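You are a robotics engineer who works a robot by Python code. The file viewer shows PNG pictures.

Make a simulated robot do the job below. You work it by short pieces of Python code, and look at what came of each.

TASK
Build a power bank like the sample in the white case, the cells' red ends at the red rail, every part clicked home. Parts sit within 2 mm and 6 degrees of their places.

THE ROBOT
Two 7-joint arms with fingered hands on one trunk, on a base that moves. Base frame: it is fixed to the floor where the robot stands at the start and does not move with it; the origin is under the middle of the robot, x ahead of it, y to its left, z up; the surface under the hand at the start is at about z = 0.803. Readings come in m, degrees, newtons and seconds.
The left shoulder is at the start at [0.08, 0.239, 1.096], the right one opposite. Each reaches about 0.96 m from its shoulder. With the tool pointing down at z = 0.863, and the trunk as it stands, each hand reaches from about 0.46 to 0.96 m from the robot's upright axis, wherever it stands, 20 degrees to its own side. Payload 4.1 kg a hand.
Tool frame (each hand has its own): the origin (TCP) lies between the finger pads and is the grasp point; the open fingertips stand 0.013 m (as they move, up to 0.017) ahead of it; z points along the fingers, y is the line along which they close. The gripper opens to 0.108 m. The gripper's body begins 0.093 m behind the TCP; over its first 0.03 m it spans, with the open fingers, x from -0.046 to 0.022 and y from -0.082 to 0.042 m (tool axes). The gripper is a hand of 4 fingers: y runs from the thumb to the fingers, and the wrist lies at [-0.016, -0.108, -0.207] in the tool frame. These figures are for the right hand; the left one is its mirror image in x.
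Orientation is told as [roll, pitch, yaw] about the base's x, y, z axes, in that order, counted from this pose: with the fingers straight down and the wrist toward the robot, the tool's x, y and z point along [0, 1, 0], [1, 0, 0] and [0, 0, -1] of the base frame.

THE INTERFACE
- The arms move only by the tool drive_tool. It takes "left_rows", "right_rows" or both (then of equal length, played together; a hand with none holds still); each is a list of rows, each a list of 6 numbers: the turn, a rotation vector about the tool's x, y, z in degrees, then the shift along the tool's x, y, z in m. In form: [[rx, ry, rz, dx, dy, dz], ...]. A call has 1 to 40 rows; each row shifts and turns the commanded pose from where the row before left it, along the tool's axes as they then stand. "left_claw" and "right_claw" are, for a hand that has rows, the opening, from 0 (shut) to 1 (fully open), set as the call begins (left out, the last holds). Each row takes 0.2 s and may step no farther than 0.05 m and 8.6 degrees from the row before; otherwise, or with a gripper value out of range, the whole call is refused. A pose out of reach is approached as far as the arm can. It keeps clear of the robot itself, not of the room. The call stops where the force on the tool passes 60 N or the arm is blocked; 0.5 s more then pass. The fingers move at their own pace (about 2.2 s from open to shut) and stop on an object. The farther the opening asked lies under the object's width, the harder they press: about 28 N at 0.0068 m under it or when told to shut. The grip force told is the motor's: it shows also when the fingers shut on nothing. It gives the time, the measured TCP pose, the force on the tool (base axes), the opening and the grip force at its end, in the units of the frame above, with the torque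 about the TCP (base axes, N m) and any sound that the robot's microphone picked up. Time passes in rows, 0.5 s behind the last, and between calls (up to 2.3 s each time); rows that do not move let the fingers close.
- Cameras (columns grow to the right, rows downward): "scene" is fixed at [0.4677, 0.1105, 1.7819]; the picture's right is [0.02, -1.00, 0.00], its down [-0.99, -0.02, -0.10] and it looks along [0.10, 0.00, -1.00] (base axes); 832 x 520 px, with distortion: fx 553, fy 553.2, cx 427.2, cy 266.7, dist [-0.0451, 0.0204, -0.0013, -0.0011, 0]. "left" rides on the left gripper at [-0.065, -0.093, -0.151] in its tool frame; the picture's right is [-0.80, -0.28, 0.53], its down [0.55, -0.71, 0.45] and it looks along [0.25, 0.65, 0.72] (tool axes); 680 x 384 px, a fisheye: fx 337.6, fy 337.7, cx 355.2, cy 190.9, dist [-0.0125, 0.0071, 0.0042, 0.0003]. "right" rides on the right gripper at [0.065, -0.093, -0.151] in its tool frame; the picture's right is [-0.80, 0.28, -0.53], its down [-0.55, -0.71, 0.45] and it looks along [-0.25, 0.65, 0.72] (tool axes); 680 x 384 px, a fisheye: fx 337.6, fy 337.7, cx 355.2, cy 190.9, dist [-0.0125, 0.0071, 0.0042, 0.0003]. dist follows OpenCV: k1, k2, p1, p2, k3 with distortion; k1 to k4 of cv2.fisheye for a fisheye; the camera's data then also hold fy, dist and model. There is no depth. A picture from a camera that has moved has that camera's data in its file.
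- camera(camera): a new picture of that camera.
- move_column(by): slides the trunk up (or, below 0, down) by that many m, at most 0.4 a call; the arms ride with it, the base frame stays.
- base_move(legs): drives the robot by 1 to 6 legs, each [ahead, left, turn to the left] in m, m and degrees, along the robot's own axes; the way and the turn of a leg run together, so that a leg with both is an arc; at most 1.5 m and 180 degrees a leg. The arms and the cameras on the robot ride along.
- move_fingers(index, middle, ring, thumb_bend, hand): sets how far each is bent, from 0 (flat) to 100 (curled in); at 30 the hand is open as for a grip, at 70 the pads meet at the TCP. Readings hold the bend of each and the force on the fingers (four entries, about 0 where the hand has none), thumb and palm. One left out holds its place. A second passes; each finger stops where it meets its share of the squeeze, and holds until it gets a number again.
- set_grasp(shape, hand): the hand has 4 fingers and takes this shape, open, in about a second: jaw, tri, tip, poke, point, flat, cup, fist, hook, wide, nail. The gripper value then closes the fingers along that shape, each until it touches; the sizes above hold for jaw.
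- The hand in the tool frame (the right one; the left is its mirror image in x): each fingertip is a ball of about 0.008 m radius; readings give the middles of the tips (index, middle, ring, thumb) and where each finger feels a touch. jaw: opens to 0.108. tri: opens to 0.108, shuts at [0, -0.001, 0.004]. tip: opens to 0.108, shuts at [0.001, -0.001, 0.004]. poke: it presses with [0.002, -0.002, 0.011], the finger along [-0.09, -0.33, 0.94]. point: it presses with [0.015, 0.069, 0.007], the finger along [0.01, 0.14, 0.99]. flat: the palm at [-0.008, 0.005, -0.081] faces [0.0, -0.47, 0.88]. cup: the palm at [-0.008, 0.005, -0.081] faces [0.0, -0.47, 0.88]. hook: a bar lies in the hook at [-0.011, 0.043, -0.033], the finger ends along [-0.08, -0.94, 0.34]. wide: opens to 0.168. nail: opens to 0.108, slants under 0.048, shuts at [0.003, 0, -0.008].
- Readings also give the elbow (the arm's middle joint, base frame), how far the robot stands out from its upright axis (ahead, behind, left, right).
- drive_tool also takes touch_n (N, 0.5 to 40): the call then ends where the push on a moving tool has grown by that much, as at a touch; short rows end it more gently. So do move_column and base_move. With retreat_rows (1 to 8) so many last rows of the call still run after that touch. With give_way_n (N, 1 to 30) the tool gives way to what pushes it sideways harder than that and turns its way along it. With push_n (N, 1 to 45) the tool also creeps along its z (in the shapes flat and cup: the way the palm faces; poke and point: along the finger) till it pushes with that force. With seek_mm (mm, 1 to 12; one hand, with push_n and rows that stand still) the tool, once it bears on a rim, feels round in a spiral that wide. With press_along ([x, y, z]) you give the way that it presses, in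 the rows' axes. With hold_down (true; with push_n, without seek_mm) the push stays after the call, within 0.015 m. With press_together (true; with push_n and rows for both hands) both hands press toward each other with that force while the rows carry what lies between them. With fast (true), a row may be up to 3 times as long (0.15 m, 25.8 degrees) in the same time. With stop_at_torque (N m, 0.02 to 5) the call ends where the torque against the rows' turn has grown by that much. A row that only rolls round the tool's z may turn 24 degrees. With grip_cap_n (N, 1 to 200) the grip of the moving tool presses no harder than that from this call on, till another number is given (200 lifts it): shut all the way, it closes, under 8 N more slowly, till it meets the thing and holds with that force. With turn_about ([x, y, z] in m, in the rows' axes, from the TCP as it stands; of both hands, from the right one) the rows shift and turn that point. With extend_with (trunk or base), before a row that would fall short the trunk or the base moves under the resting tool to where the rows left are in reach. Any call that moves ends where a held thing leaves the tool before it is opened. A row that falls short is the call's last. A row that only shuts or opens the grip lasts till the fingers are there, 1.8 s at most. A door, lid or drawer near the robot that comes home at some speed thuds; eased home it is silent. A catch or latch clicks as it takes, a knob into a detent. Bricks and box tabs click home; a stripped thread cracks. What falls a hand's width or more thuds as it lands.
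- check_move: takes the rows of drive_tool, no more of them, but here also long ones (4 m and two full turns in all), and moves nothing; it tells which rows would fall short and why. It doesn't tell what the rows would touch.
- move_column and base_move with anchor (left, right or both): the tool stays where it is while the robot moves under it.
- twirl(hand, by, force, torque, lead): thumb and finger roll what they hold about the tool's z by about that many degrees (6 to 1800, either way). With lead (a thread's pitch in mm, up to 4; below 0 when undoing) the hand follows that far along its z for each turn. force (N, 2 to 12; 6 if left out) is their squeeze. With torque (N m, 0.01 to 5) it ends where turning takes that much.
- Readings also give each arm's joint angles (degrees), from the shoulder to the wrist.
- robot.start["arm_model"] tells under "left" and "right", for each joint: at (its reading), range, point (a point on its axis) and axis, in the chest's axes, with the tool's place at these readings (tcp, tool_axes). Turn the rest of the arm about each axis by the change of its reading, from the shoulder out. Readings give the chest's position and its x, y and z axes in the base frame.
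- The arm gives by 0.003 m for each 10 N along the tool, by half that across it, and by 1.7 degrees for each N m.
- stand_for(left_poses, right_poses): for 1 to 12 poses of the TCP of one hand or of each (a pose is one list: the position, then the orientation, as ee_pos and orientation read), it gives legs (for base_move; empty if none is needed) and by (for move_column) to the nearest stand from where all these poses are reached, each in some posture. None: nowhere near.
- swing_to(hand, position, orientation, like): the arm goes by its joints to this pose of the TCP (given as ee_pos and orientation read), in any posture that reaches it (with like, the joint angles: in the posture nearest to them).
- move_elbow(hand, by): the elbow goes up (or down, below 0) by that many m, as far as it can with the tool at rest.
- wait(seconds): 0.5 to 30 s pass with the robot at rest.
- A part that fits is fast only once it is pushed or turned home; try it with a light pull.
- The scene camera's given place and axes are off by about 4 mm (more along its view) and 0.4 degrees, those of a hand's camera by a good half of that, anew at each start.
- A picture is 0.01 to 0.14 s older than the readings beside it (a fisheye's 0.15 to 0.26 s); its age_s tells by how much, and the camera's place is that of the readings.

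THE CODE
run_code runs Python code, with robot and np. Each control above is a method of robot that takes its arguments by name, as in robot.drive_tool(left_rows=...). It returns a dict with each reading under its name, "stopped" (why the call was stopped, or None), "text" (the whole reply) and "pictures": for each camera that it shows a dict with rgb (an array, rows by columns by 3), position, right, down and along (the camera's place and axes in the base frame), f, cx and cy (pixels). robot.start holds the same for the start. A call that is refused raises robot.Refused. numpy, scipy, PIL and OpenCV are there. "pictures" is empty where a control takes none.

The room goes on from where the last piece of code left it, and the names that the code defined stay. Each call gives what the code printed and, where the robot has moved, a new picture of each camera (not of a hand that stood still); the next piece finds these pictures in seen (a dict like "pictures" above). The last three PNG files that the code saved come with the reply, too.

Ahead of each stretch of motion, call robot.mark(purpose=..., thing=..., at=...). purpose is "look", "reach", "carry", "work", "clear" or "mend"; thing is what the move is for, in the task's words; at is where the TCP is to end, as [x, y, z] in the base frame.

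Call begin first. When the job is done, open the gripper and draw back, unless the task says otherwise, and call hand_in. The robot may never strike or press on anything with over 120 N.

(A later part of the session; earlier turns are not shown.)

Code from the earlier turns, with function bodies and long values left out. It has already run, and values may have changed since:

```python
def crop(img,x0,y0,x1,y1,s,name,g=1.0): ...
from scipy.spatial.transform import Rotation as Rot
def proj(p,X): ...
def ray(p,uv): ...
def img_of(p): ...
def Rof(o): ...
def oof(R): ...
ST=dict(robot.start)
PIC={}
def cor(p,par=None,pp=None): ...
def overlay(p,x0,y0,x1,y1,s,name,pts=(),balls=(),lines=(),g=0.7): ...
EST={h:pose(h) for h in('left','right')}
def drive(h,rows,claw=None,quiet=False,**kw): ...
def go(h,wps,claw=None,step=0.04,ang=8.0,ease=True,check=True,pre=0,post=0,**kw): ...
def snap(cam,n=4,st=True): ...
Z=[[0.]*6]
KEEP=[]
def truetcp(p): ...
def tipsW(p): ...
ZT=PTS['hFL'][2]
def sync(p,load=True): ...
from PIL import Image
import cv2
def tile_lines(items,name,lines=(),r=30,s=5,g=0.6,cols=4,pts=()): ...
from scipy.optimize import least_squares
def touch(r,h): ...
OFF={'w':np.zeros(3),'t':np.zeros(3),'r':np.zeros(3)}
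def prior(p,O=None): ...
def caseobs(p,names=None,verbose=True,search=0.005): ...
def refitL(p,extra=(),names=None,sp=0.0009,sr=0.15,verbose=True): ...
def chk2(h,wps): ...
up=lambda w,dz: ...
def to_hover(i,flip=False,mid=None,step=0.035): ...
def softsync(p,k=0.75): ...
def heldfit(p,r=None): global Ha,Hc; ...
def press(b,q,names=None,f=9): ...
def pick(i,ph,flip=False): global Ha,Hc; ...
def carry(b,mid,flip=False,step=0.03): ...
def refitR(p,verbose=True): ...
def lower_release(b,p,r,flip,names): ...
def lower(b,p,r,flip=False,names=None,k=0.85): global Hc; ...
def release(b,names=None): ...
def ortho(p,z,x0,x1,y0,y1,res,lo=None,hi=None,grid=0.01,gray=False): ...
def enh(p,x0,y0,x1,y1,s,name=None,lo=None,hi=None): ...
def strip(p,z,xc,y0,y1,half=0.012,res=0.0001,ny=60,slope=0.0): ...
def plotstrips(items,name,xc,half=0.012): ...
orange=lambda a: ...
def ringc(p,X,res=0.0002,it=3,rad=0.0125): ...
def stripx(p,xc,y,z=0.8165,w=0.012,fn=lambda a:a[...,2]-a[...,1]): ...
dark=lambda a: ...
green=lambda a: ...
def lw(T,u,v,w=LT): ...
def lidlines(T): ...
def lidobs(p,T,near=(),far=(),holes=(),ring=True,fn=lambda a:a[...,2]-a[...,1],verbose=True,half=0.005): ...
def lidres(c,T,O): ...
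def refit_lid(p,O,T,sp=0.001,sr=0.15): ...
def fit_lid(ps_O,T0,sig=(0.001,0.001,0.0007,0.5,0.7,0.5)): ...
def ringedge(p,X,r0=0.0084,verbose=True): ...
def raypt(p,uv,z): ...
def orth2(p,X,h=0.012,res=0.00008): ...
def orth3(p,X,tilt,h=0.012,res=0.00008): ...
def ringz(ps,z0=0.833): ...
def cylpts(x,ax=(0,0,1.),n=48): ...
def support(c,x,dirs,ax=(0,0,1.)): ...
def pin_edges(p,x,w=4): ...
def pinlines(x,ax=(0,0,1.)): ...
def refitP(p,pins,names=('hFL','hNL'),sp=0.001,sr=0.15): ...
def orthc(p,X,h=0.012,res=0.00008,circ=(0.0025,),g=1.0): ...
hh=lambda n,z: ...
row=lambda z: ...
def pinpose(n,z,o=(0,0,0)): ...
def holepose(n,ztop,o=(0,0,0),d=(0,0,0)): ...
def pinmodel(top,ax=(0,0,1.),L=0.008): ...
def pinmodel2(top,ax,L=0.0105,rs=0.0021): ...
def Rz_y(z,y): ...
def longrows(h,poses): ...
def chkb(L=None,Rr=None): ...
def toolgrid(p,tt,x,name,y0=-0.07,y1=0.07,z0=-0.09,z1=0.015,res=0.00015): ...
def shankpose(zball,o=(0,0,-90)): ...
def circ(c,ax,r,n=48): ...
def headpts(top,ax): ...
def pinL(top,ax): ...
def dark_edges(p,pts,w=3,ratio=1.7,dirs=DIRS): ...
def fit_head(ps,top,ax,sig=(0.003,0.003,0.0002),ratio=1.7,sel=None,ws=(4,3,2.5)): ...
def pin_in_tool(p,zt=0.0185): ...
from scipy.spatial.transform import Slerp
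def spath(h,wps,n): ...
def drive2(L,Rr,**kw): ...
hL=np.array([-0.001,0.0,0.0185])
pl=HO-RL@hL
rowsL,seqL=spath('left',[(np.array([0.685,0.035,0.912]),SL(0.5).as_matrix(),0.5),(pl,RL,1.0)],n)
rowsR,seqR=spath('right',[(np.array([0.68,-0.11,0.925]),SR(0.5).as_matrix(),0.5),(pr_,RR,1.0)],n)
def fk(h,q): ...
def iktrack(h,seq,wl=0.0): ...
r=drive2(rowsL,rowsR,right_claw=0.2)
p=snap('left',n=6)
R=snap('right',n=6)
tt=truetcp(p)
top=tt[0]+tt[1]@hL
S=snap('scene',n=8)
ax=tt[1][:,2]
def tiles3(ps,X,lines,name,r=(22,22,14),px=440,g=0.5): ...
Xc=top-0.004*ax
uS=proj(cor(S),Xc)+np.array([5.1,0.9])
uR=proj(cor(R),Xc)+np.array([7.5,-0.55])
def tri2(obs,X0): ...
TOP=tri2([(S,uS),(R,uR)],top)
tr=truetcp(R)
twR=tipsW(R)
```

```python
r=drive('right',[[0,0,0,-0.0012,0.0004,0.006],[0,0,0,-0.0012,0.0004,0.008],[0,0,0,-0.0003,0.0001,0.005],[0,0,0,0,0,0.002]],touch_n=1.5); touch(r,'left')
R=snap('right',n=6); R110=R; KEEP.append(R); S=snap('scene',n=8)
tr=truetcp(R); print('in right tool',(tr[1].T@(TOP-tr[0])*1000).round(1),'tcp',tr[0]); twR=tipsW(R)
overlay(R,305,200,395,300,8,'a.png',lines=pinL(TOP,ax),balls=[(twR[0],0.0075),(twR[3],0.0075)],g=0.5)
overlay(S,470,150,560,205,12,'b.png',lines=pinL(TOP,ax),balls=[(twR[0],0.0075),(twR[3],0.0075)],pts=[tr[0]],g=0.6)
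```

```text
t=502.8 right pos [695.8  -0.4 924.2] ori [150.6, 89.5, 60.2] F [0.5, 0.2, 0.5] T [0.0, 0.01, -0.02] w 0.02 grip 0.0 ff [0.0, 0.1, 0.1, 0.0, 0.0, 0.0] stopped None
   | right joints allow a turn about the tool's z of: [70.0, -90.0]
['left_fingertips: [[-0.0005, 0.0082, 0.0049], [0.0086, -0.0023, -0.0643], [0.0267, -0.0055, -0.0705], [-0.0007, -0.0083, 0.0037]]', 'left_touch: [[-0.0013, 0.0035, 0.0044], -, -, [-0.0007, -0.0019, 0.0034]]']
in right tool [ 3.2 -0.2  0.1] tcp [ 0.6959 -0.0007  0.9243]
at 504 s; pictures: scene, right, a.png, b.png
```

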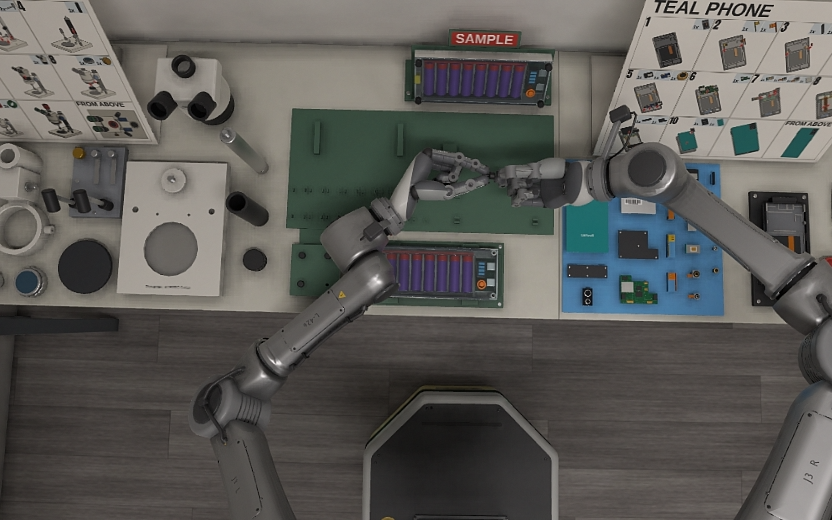

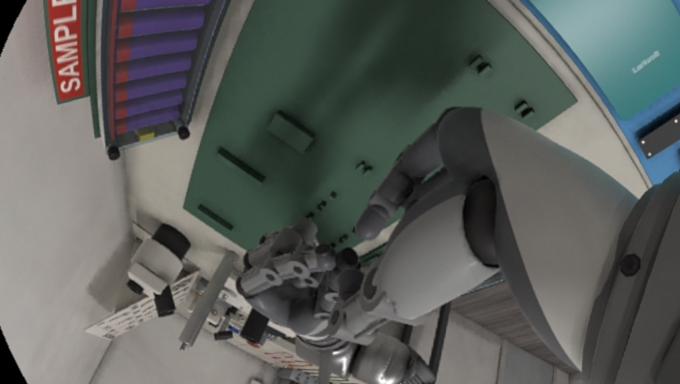

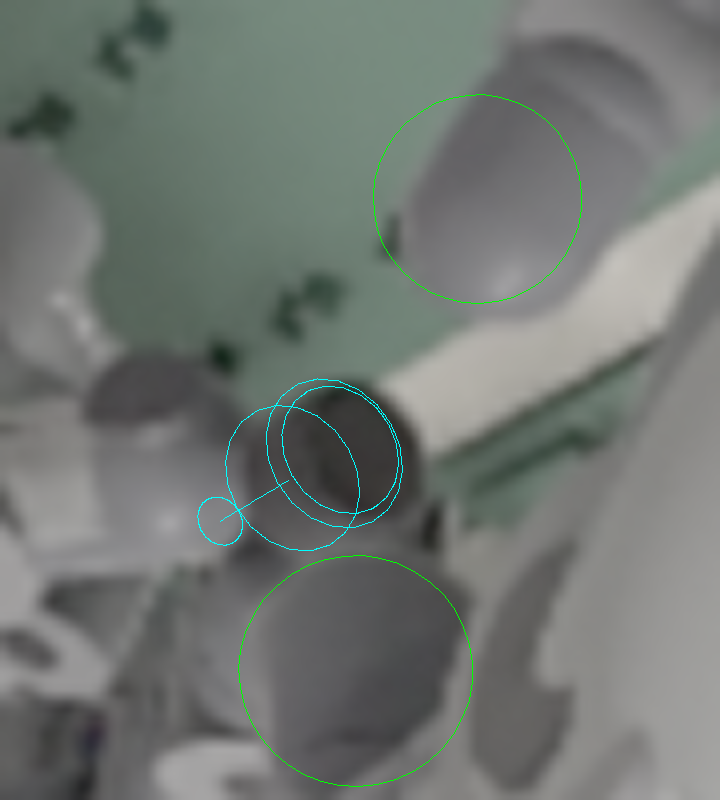

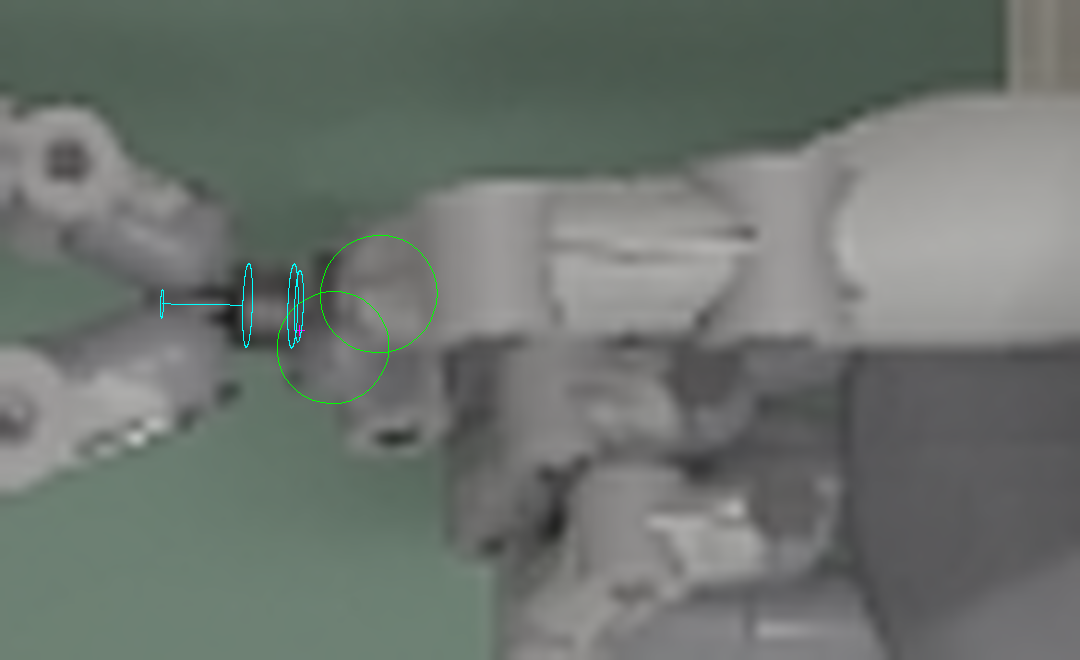

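```python
def intool(p,uv,z):
    t,R_=truetcp(p); c=cor(p); d=ray(c,np.array(uv,float)); d=d[1] if isinstance(d,tuple) else d
    o=R_.T@(c['position']-t); dd=R_.T@d; return o+dd*(z-o[2])/dd[2]
uv=(np.array([361.5,449.5])+0.5)/8+[305,200]-0.5
hq=intool(R,uv,-0.0005); print(hq*1000)
d=hq-np.array([0.0021,0.0,-0.0116]); print(d*1000)
r=drive('right',[[0,0,0,d[0]/2,d[1]/2,0.004],[0,0,0,d[0]/2,d[1]/2,0.004],[0,0,0,0,0,d[2]-0.009],[0,0,0,0,0,0.001]],claw=0.16,touch_n=1.5); touch(r,'left'); print(r['right_fingertips'])
R=snap('right',n=6); R111=R; KEEP.append(R); S=snap('scene',n=8)
tr=truetcp(R); twR=tipsW(R); TOPe=tr[0]+tr[1]@np.array([0.0021,0,-0.0116])
overlay(R,310,195,400,295,8,'a.png',lines=pinL(TOPe,ax),balls=[(twR[0],0.0075),(twR[3],0.0075)],g=0.5)
overlay(S,470,150,560,205,12,'b.png',lines=pinL(TOP,ax),balls=[(twR[0],0.0075),(twR[3],0.0075)],pts=[tr[0]],g=0.6)
```

```text
[ 1.9141  0.2352 -0.5   ]
[-0.1859  0.2352 11.1   ]
t=505.5 right pos [697.5  10.5 924.4] ori [151.4, 89.5, 60.9] F [-0.5, 0.4, -0.8] T [0.01, 0.0, -0.06] w 0.0154 grip 0.0 ff [0.1, 0.0, 0.0, 0.0, 0.1, 0.1] stopped None
   | right joints allow a turn about the tool's z of: [80.0, -90.0]
['left_fingertips: [[-0.0005, 0.0082, 0.0049], [0.0086, -0.0023, -0.0643], [0.0267, -0.0055, -0.0705], [-0.0007, -0.0083, 0.0037]]', 'left_touch: [[-0.0022, 0.0031, 0.0036], -, -, [-0.0014, -0.0022, 0.0038]]']
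[[0.0015, 0.0163, -0.008], [-0.0087, -0.0043, -0.0508], [-0.0268, -0.0079, -0.0599], [0.001, -0.0168, -0.0085]]
at 507 s; pictures: scene, right, a.png, b.png
```

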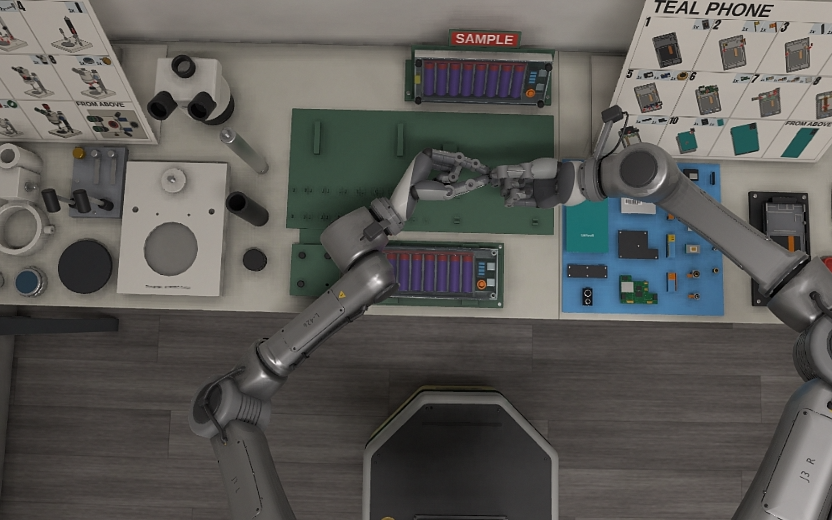

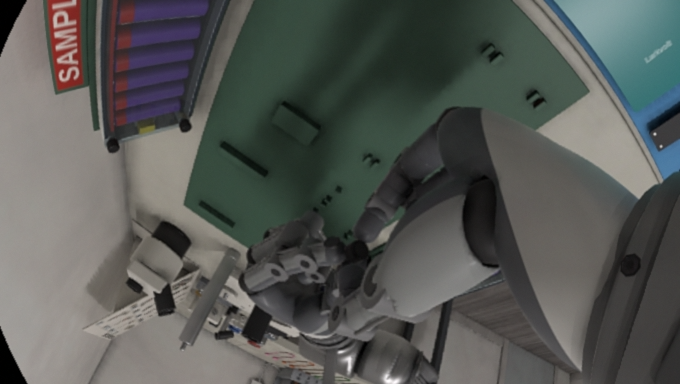

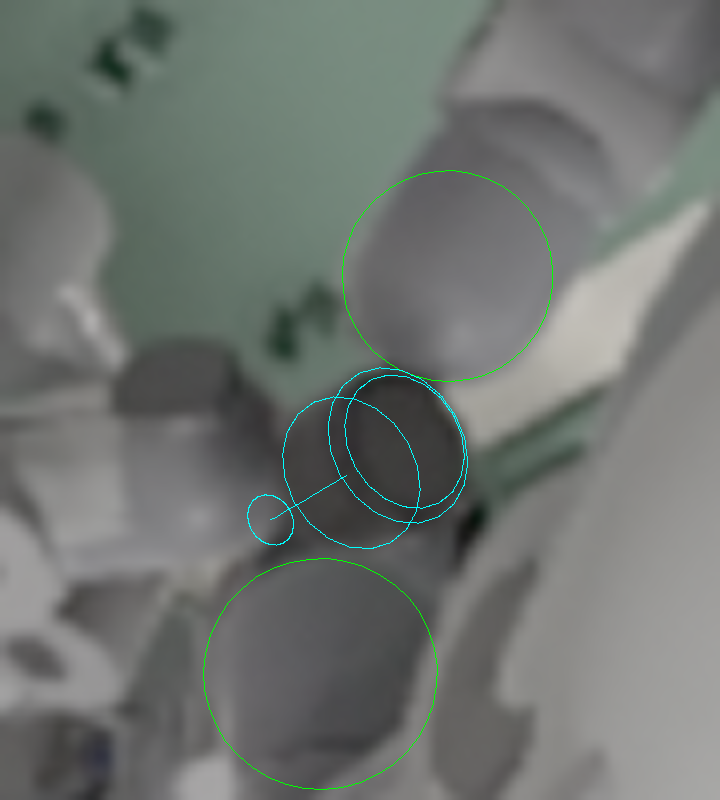

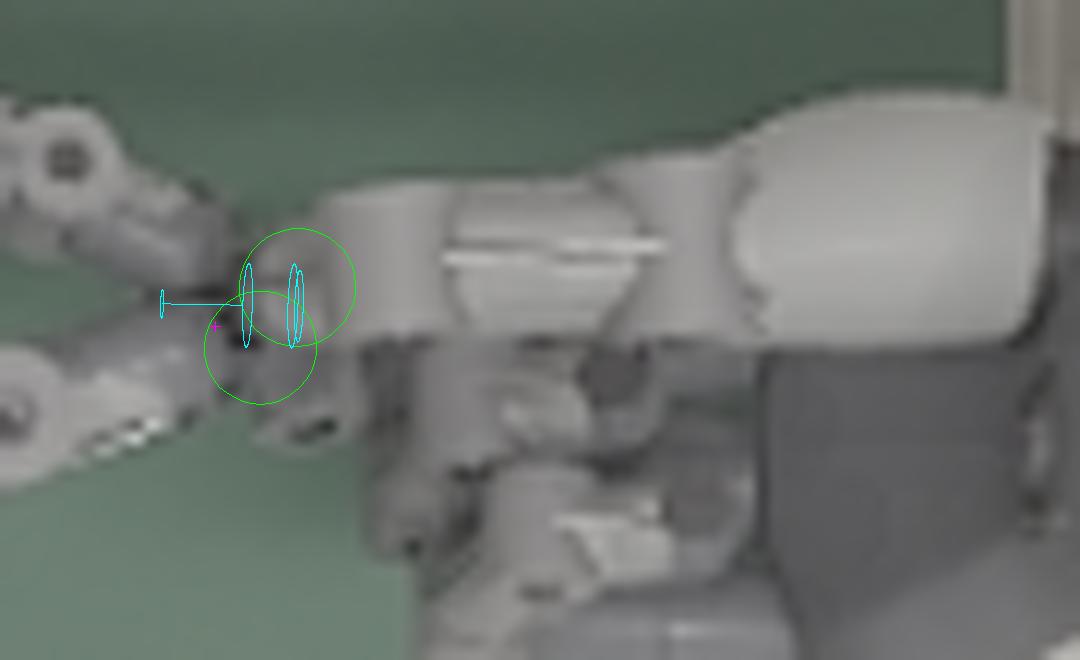

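```python
r=drive('right',Z*3,claw=0.0,grip_cap_n=7); touch(r,'right'); touch(r,'left')
R=snap('right',n=6); R112=R; KEEP.append(R); print(ST['right_fingertips'],ST['right_touch'],ST['right_finger forces'],ST['left_finger forces'],ST['left_ft_force'],ST['right_ft_force'])
tr=truetcp(R); twR=tipsW(R); TOPe=tr[0]+tr[1]@np.array([0.0021,0,-0.0116])
overlay(R,310,195,400,295,8,'a.png',lines=pinL(TOPe,ax),g=0.5)
```

```text
t=508.1 right pos [696.1  12.  924.9] ori [151.8, 89.5, 61.2] F [-0.1, 0.3, 0.2] T [-0.01, 0.0, 0.03] w 0.0068 grip 6.9 ff [6.7, 0.0, 0.0, 0.0, 6.1, 0.0] stopped None
   | right joints allow a turn about the tool's z of: [80.0, -90.0]
['right_fingertips: [[0.0029, 0.0119, -0.0066], [-0.0089, -0.004, -0.0591], [-0.0275, -0.0063, -0.0689], [0.0018, -0.0117, -0.009]]', 'right_touch: [[0.0018, 0.0068, -0.0055], -, -, [0.0028, -0.0051, -0.0086]]']
['left_fingertips: [[-0.0005, 0.0082, 0.0049], [0.0086, -0.0023, -0.0643], [0.0267, -0.0055, -0.0705], [-0.0007, -0.0083, 0.0037]]', 'left_touch: [[-0.0007, 0.0033, 0.0047], -, -, [-0.0007, -0.0008, 0.0036]]']
[[0.0029, 0.0119, -0.0066], [-0.0086, -0.0034, -0.0628], [-0.0267, -0.0055, -0.0697], [0.0018, -0.0117, -0.009]] [[0.0016, 0.0066, -0.0074], None, None, [0.0029, -0.0054, -0.0089]] [6.8, 0.0, 0.0, 0.1, 6.3, 0.1] [6.4, 0.0, 0.1, 0.0, 6.3, 0.1] [0.4, -0.8, 0.6] [-0.5, 1.3, 0.2]
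at 509 s; pictures: scene, right, a.png
```

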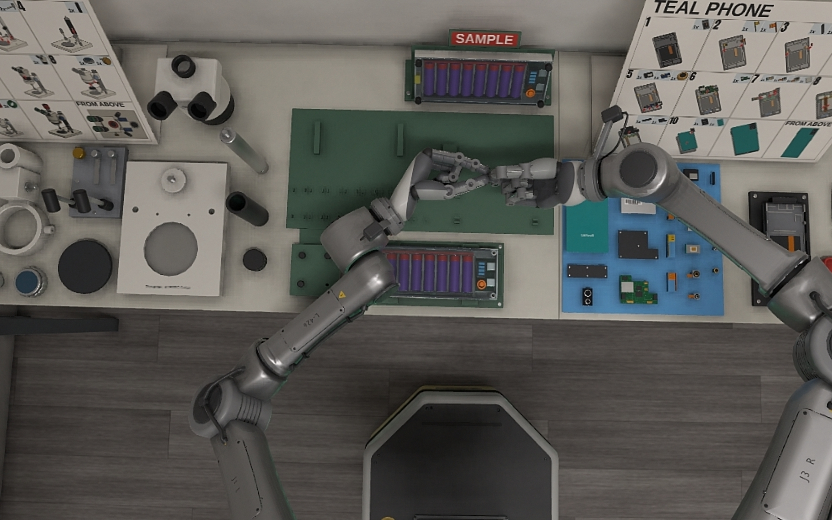

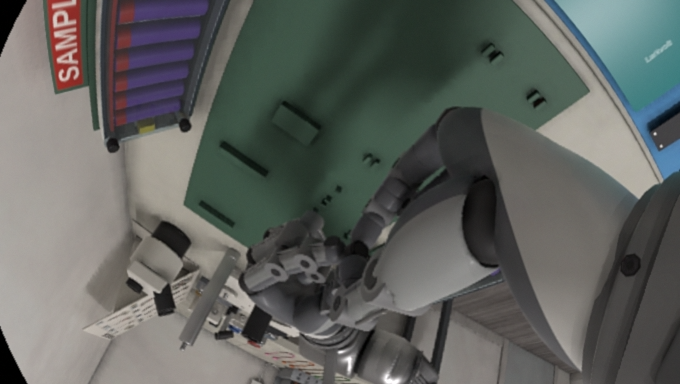

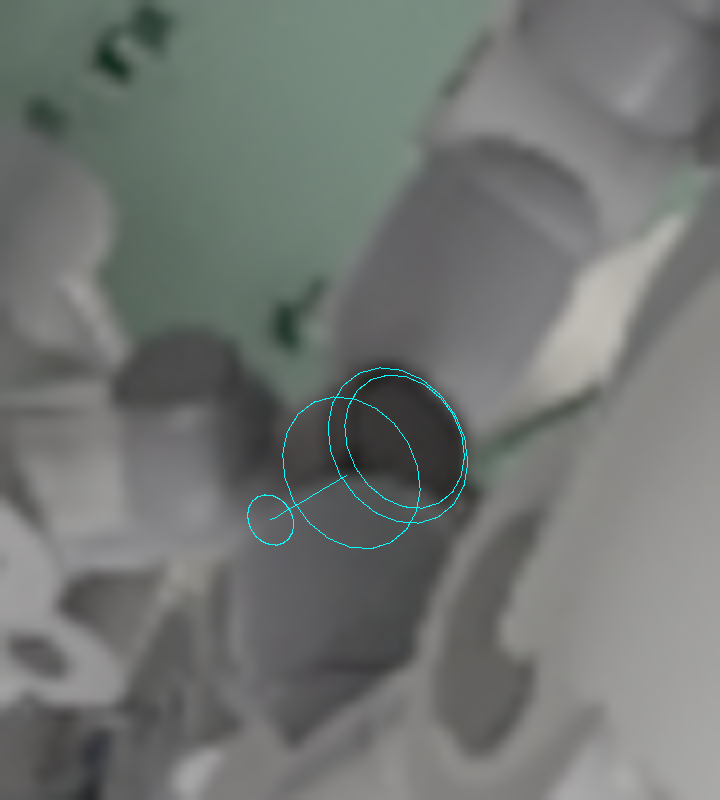

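```python
robot.mark(purpose='clear',thing='pin',at=[0.70,0.05,0.93])
r=drive('left',Z*2+[[0,0,0,0,0,-0.004],[0,0,0,0,0,-0.008],[0,0,0,-0.002,0,-0.012],[0,0,0,-0.003,0,-0.008]],claw=0.14); touch(r,'right')
p=snap('left',n=8); L113=p; PIC[id(p)]=prior(p); KEEP.append(p)
R=snap('right',n=8); R113=R; KEEP.append(R); S=snap('scene',n=8); S113=S
print(ST['right_fingertips'],ST['right_touch'],ST['right_finger forces'])
tr=truetcp(R); TOPe=tr[0]+tr[1]@np.array([0.0021,0.0004,-0.0116]); axR=-tr[1][:,2]
tiles3([R,p,S],TOPe-0.010*axR,pinL(TOPe,axR),'a.png',px=400,r=(22,22,14))
```

```text
t=511.3 left pos [700.5  54.1 927.8] ori [-90.1, 0.1, 0.2] F [0.0, -0.5, -0.3] T [-0.01, -0.01, 0.02] w 0.0115 grip 0.1 ff [0.1, 0.1, 0.0, 0.0, 0.0, 0.1] stopped None
   | left joints allow a turn about the tool's z of: [110.0, -160.0]
['right_fingertips: [[0.0029, 0.0119, -0.0066], [-0.0093, -0.0029, -0.0632], [-0.027, -0.0043, -0.0709], [0.0018, -0.0117, -0.009]]', 'right_touch: [[0.0024, 0.0068, -0.0074], -, -, [0.0016, -0.005, -0.0093]]']
[[0.0029, 0.0119, -0.0066], [-0.0093, -0.0029, -0.0632], [-0.027, -0.0043, -0.0709], [0.0018, -0.0117, -0.009]] [[0.0013, 0.0073, -0.0067], None, None, [0.0023, -0.0046, -0.0091]] [6.5, 0.0, 0.0, 0.0, 6.7, 0.0]
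at 513 s; pictures: scene, left, t.png, a.png
```

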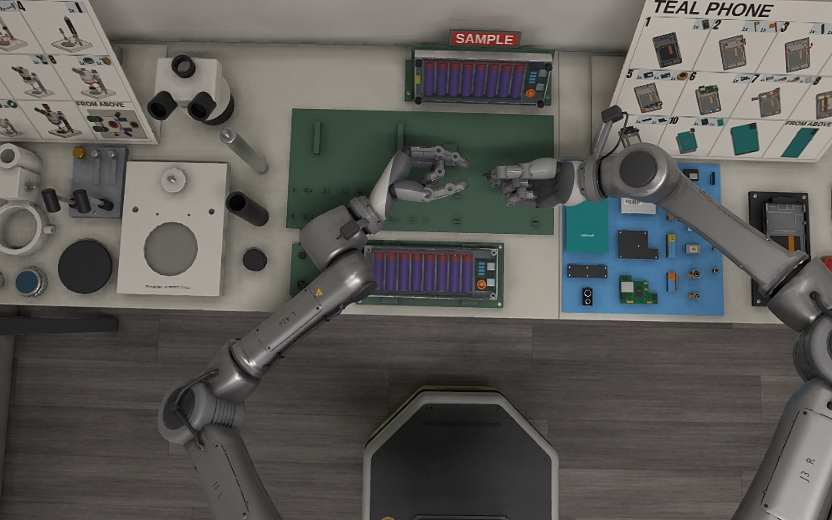

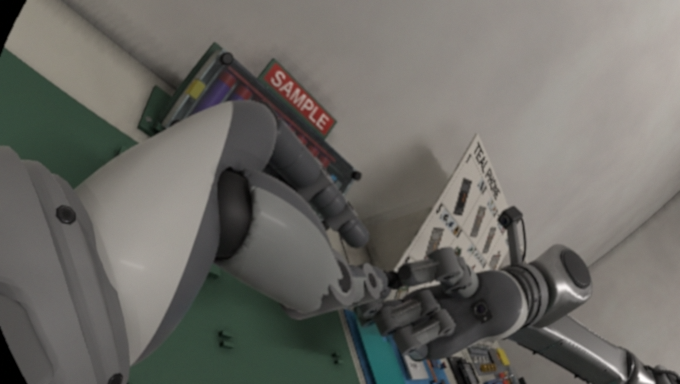

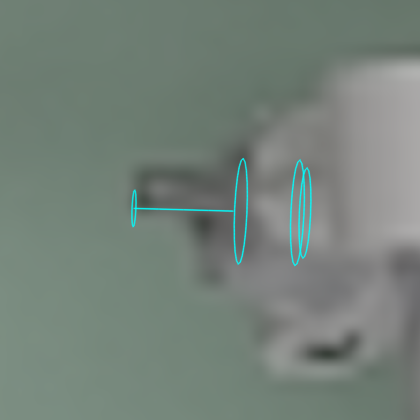

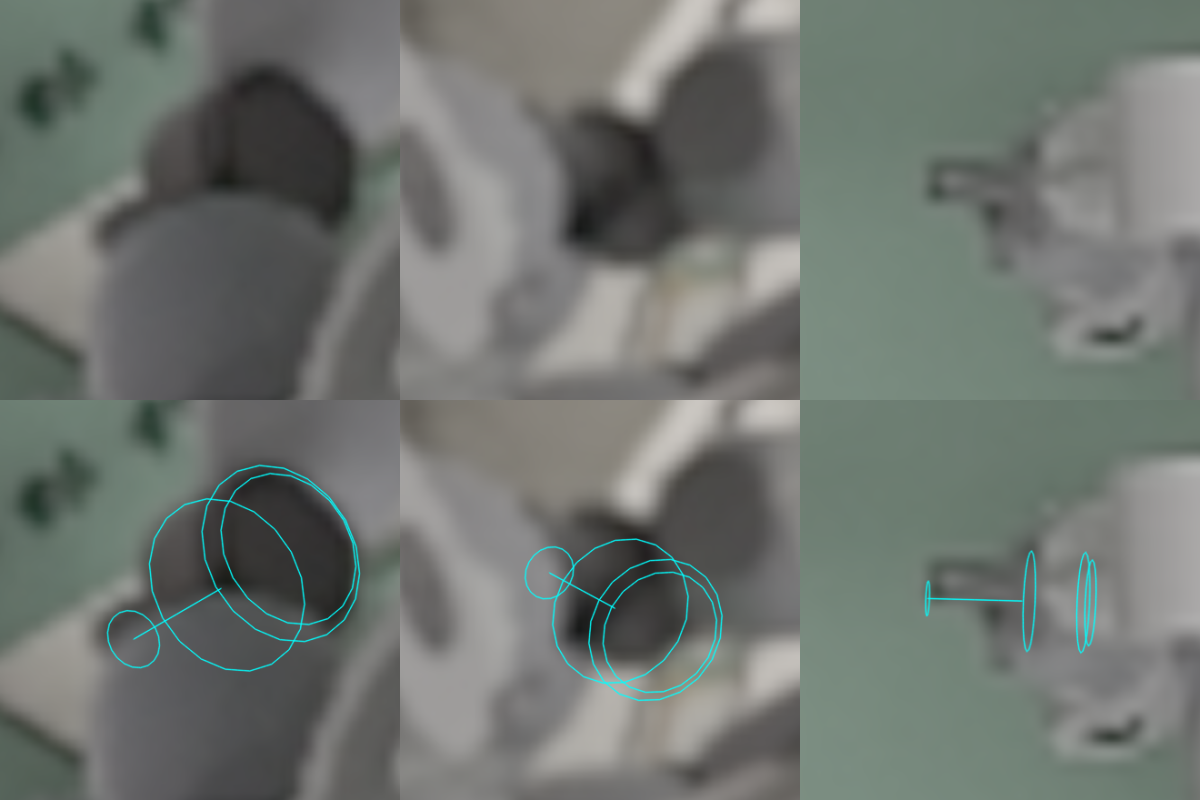

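```python
TIPR=np.array([0.0029,0.0006,0.0065]); TOPR=np.array([0.0021,0.0004,-0.0116])
oR=(2.0,0,0); print(Rof(oR)@(TIPR-TOPR))
oR=(-2.0,0,0); print(Rof(oR)@(TIPR-TOPR))
RRh=Rof(oR); prh=hh('hNR',0.8405)-RRh@TIPR
RLo=Rof((0,0,-20)); plo=np.array([0.555,0.215,0.872])
n=24
SL=Slerp([0,1],Rot.from_matrix([EST['left'][1],RLo])); SR=Slerp([0,1],Rot.from_matrix([EST['right'][1],RRh]))
rowsL,seqL=spath('left',[(np.array([0.66,0.13,0.925]),SL(0.5).as_matrix(),0.35),(np.array([0.58,0.205,0.885]),SL(0.95).as_matrix(),0.75),(plo,RLo,1.0)],n)
rowsR,seqR=spath('right',[(np.array([0.665,0.0,0.91]),SR(0.45).as_matrix(),0.35),(np.array([0.585,-0.012,0.872]),SR(0.9).as_matrix(),0.7),(prh+[0.006,0,0.005],RRh,0.92),(prh,RRh,1.0)],n)
print(max(np.linalg.norm(r_[:3]) for r_ in rowsL),max(np.linalg.norm(r_[:3]) for r_ in rowsR),max(np.linalg.norm(r_[3:]) for r_ in rowsR))
for (P,R_),(Q,Q_) in list(zip(seqL,seqR))[2::3]:
    cl=P+R_@[-0.065,-0.093,-0.151]; cr=Q+Q_@[0.065,-0.093,-0.151]
    low=lambda P,R_,sx:(P+np.array([[sx*a,b,c] for a in (-0.051,0.025) for b in (-0.07,0.06) for c in (-0.14,-0.028)])@R_.T)[:,2].min().round(3)
    print(P.round(3),Q.round(3),'cams',np.linalg.norm(cl-cr).round(3),'low',low(P,R_,-1),low(Q,Q_,1),'lwrist',(P+R_@[0.016,-0.108,-0.207]).round(3))
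print(robot.check_move(left_rows=rowsL,right_rows=rowsR)['text'])
```

```text
[ 0.0002  0.0014 -0.0181]
[ 0.0002  0.0002 -0.0181]
5.90269891070468 7.017066058094788 0.01672844904312483
[0.691 0.074 0.929] [0.691 0.009 0.922] cams 0.363 low 0.883 0.861 lwrist [0.591 0.284 0.955]
[0.676 0.105 0.927] [0.679 0.004 0.916] cams 0.327 low 0.893 0.862 lwrist [0.584 0.304 1.01 ]
[0.657 0.134 0.924] [ 0.662 -0.001  0.909] cams 0.274 low 0.905 0.869 lwrist [0.569 0.306 1.057]
[0.63  0.165 0.913] [ 0.636 -0.006  0.895] cams 0.223 low 0.908 0.876 lwrist [0.542 0.305 1.079]
[0.599 0.192 0.896] [ 0.601 -0.011  0.879] cams 0.172 low 0.906 0.884 lwrist [0.509 0.294 1.086]
[0.577 0.207 0.883] [ 0.561 -0.013  0.865] cams 0.136 low 0.907 0.885 lwrist [0.483 0.272 1.087]
[0.562 0.213 0.876] [ 0.521 -0.013  0.853] cams 0.136 low 0.902 0.88 lwrist [0.467 0.271 1.082]
[0.555 0.215 0.872] [ 0.513 -0.013  0.847] cams 0.134 low 0.9 0.874 lwrist [0.459 0.267 1.079]
every row is in reach
left fingertips at the last pose, as now bent (base frame): [[0.569, 0.212, 0.866], [0.554, 0.228, 0.922], [0.557, 0.245, 0.931], [0.539, 0.223, 0.867]]
right fingertips at the last pose, as now bent (base frame): [[0.527, -0.011, 0.853], [0.513, -0.021, 0.91], [0.51, -0.039, 0.918], [0.504, -0.012, 0.855]]
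at 513 s; pictures: scene
```

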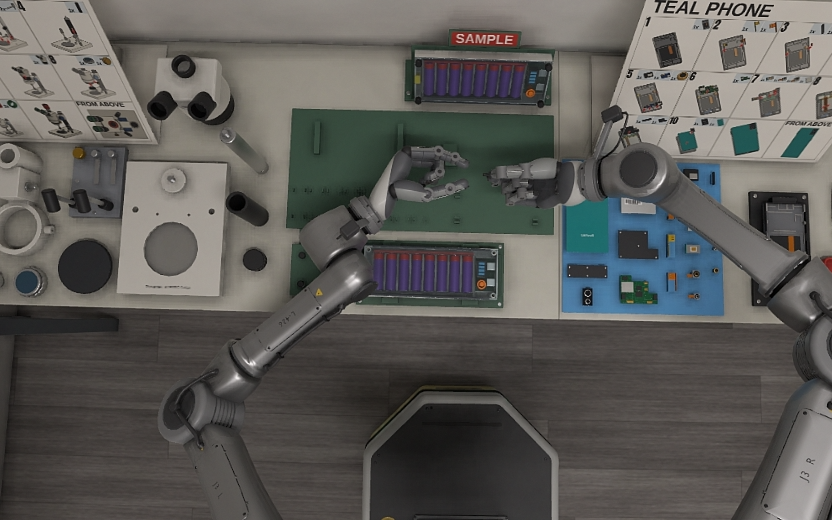

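```python
robot.mark(purpose='carry',thing='pin',at=[float(x) for x in prh-[0,0,0.013]])
r=drive2(rowsL,rowsR); touch(r,'right')
p=snap('left',n=8); L114=p; refitL(p,names=['hFR','hNR','hNL','hFL'])
R=snap('right',n=8); R114=R; KEEP.append(R)
def refitR2(p,names,sp=0.001,sr=0.15):
    PIC[id(p)]=np.zeros(6); KEEP.append(p)
    oo=caseobs(p,names,verbose=True,search=0.004)
    X=np.array([o[1] for o in oo]); UV=np.array([o[2] for o in oo]); S=np.array([o[3] for o in oo])[:,None]
    fun=lambda d: np.r_[((proj(cor(p,None,d),X)-UV)/S).ravel(),d[:3]/np.radians(sr),d[3:]/sp]
    s=least_squares(fun,np.zeros(6),x_scale=1e-3); PIC[id(p)]=s.x
    print('  refitR2',len(oo),np.degrees(s.x[:3]).round(2),(s.x[3:]*1000).round(2),'rms',np.sqrt(np.mean(s.fun[:2*len(oo)]**2)).round(2),'tcp',(truetcp(p)[0]*1000).round(1),'EST',(EST['right'][0]*1000).round(1))
refitR2(R,['hFR','hNR','hFL','hNL'])
tr=truetcp(R); tip=tr[0]+tr[1]@TIPR; tp=tr[0]+tr[1]@TOPR; a_=(tp-tip)/np.linalg.norm(tp-tip); print('tip rel hole',((tip-hh('hNR',0.8323))*1000).round(1))
def holeL(n): 
    L=[]
    for z,r_ in ((ZT,0.0025),(0.8323,0.003)):
        P=circ(hh(n,z),(0,0,1.),r_,16); L+=[(P[i],P[(i+1)%16]) for i in range(16)]
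    return L
tiles3([R,p],tip,pinL(tp,a_)+holeL('hNR'),'a.png',px=500,r=(28,28))
```

```text
t=518.8 left pos [554.  216.2 871.3] ori [-0.2, 0.2, -19.7] F [0.2, 0.5, -1.2] T [0.01, 0.01, 0.0] w 0.0115 grip 0.0 ff [0.0, 0.1, 0.0, 0.0, 0.1, 0.0] stopped None
   | left joints allow a turn about the tool's z of: [230.0, -100.0]
   | right joints allow a turn about the tool's z of: [360.0, -170.0]
t=518.8 right pos [515.4 -14.4 844.9] ori [-1.6, -0.3, -0.4] F [0.0, 0.2, 0.7] T [0.01, 0.0, 0.01] w 0.0065 grip 7.1 ff [6.2, 0.0, 0.1, 0.0, 6.3, 0.0] stopped None
   | left joints allow a turn about the tool's z of: [230.0, -100.0]
   | right joints allow a turn about the tool's z of: [360.0, -170.0]
['right_fingertips: [[0.0029, 0.0119, -0.0066], [-0.0093, -0.0029, -0.0632], [-0.027, -0.0043, -0.0709], [0.0018, -0.0117, -0.009]]', 'right_touch: [[0.002, 0.0065, -0.0076], -, -, [0.002, -0.0052, -0.0086]]']
  refitL 3 [ 0.02 -0.04 -0.05] [-0.65  0.12 -0.42] rms 0.36 tcp [554.3 214.9 871.3] EST [555. 215. 872.]
hFR -0.67 -0.35 0.91; hNR -0.3 -0.68 0.95; hFL -0.88 -1.54 0.92; hNL -0.41 -1.27 0.92; 
  refitR2 4 [ 0.04 -0.06 -0.01] [0.03 0.75 0.48] rms 0.33 tcp [515.4 -13.5 845.5] EST [513.3 -13.1 847.1]
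tip rel hole [ 2.2 -0.3  6.6]
at 520 s; pictures: scene, right, left, t.png, a.png
```

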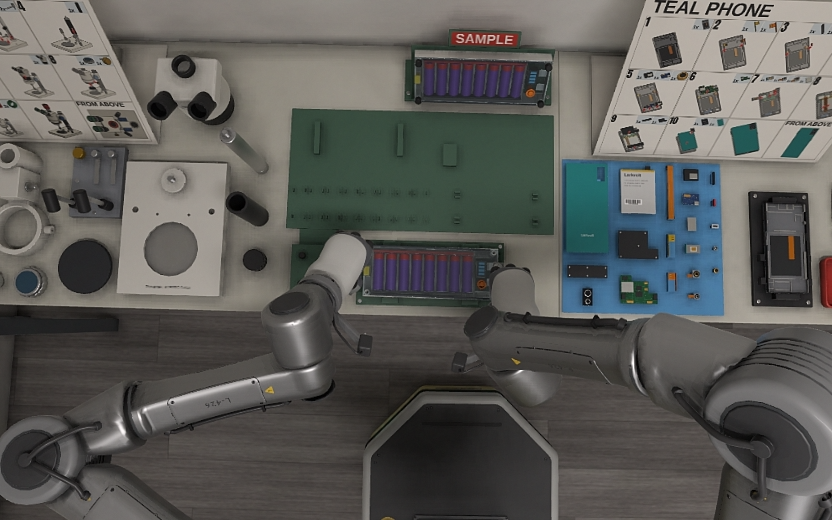

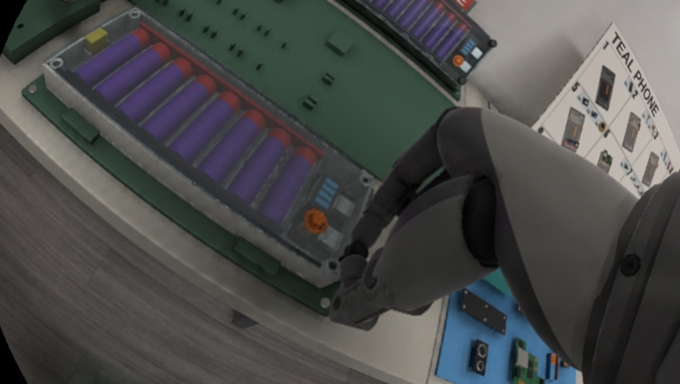

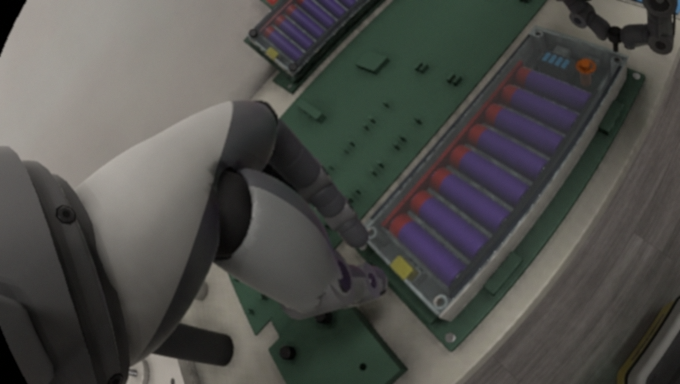

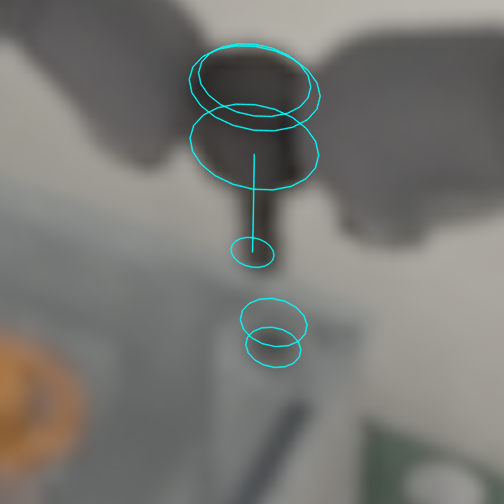

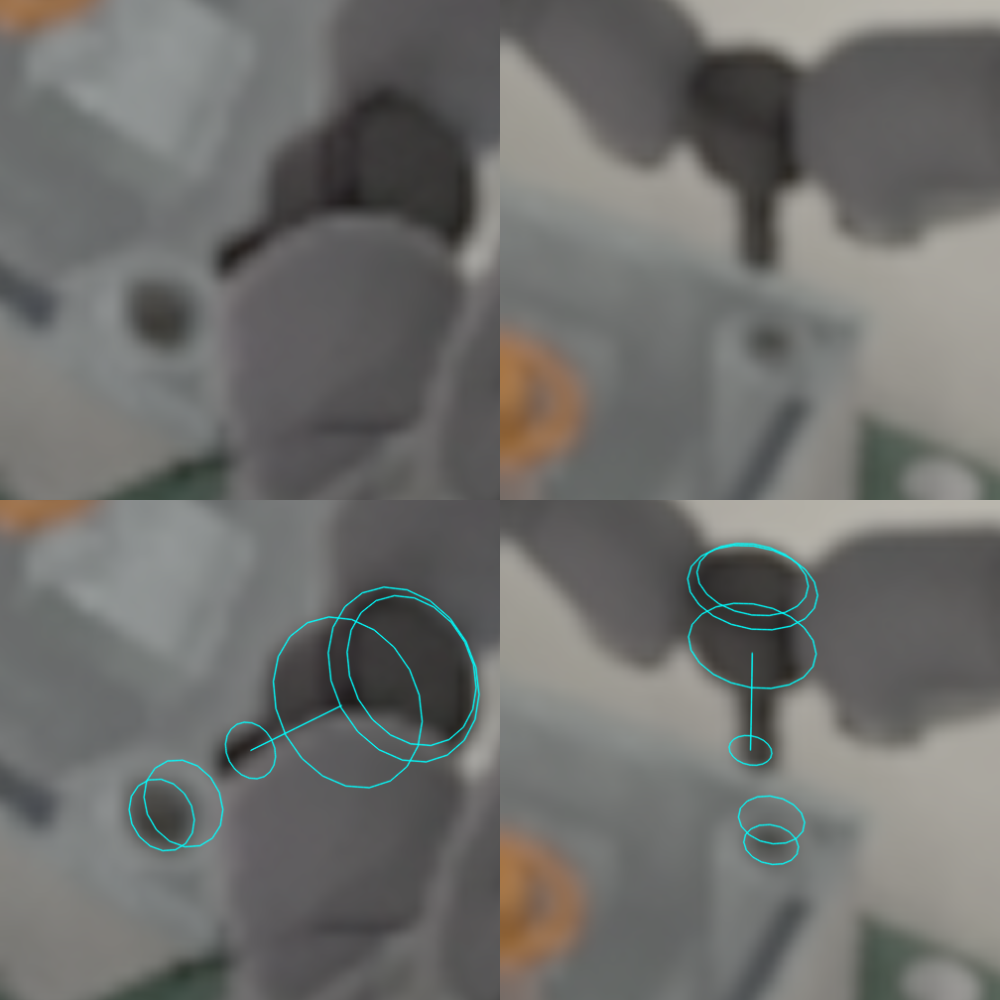

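```python
def tpx(pp,X,xy,px=500,r=28): return proj(cor(pp),X)+(np.array(xy,float)-px/2)/(px/2/r)
tipm=tri2([(p,tpx(p,tip,(260,256))),(R,tpx(R,tip,(243,268)))],tip)
topm=tri2([(p,tpx(p,tip,(246,82))),(R,tpx(R,tip,(408,169)))],tp)
a_=(topm-tipm); print(np.linalg.norm(a_)); a_/=np.linalg.norm(a_); print(np.degrees(a_[:2]), 'tip rel hole',((tipm-hh('hNR',0.8323))*1000).round(1))
tiles3([R,p],tip,pinL(topm,a_)+holeL('hNR'),'a.png',px=500,r=(28,28))
```

```text
tri [515.1 -11.  838.3] [ 0.12  0.15  0.11 -0.1 ]
tri [516.3 -11.2 856.2] [ 0.11  0.15  0.11 -0.1 ]
0.017990105438894264
[ 3.7034 -0.5853] tip rel hole [ 1.2 -0.6  6. ]
at 520 s; pictures: t.png, a.png
```

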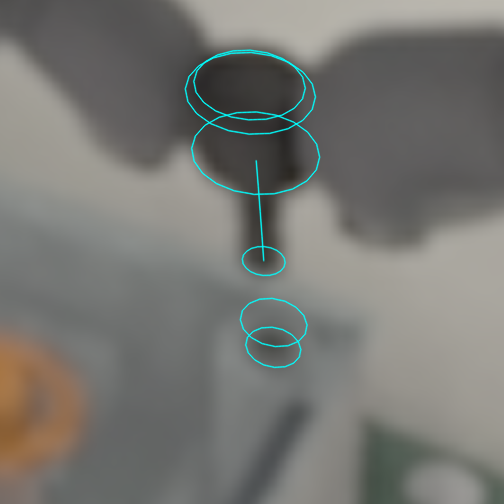

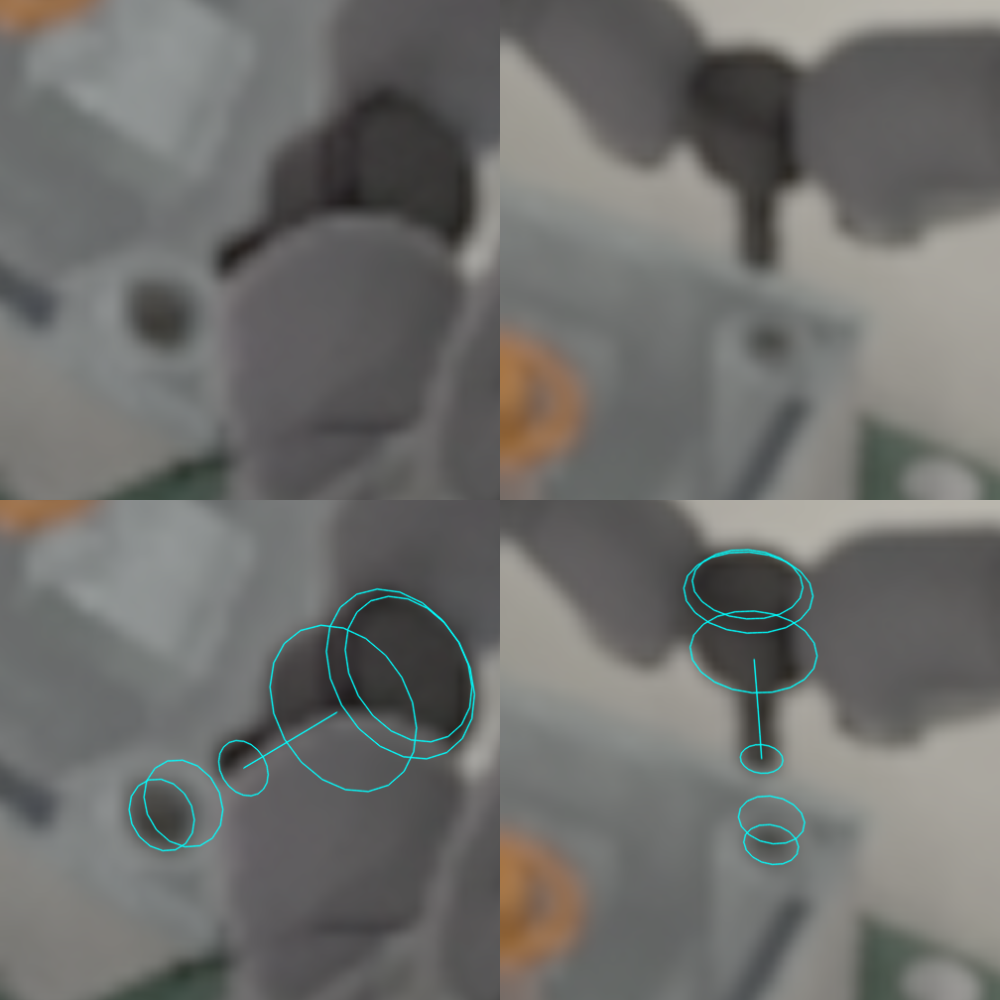

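```python
TIPR=tr[1].T@(tipm-tr[0]); TOPR=tr[1].T@(topm-tr[0]); print(TIPR*1000,TOPR*1000)
sync(R,load=False)
o=oof(tr[1]); oR=(o[0]-0.3,o[1]-3.0,o[2]); print(oR,Rof(oR)@(TOPR-TIPR))
def tippose(n,z,o,TIP): return (hh(n,z)-Rof(o)@TIP,o)
r=go('right',[tippose('hNR',0.8340,oR,TIPR)],step=0.002,ang=1.2,touch_n=1.5); touch(r,'right')
p=snap('left',n=8); PIC[id(p)]=PIC[id(L114)].copy(); KEEP.append(p); L115=p
R=snap('right',n=8); R115=R; refitR2(R,['hFR','hFL','hNL'])
tr=truetcp(R); tip=tr[0]+tr[1]@TIPR; tp=tr[0]+tr[1]@TOPR; a_=(tp-tip)/np.linalg.norm(tp-tip); print('tip rel hole',((tip-hh('hNR',0.8323))*1000).round(1),np.degrees(a_[:2]).round(1))
tiles3([R,p],tip,pinL(tp,a_)+holeL('hNR'),'a.png',px=500,r=(28,28))
```

```text
[ 2.6176 -0.3446  7.1524] [  1.9531   0.9316 -10.7801]
(np.float64(-1.8620214668422372), np.float64(-3.35793149130349), np.float64(-0.41418927261788735)) [ 0.0002 -0.0001  0.018 ]
t=521.4 right pos [513.6 -13.1 842.3] ori [-2.0, -3.3, -0.3] F [-0.3, 0.0, -1.8] T [0.01, -0.05, 0.01] w 0.0064 grip 7.4 ff [6.1, 0.0, 0.0, 0.0, 6.1, 0.0] stopped None
   | right joints allow a turn about the tool's z of: [360.0, -170.0]
['right_fingertips: [[0.0029, 0.0119, -0.0066], [-0.0093, -0.0029, -0.0632], [-0.027, -0.0043, -0.0709], [0.0017, -0.0121, -0.0086]]', 'right_touch: [[0.002, 0.0061, -0.0062], -, -, [0.0019, -0.0051, -0.0093]]']
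hFR 0.4 -0.49 0.95; hFL 0.49 0.83 0.86; hNL 0.29 1.08 0.92; 
  refitR2 3 [-0.05 -0.03  0.01] [ 0.5   0.04 -0.83] rms 0.3 tcp [514.1 -13.1 841.6] EST [513.8 -12.8 841.2]
tip rel hole [ 0.3 -0.3  2. ] [ 0.7 -0.1]
at 522 s; pictures: scene, right, t.png, a.png
```

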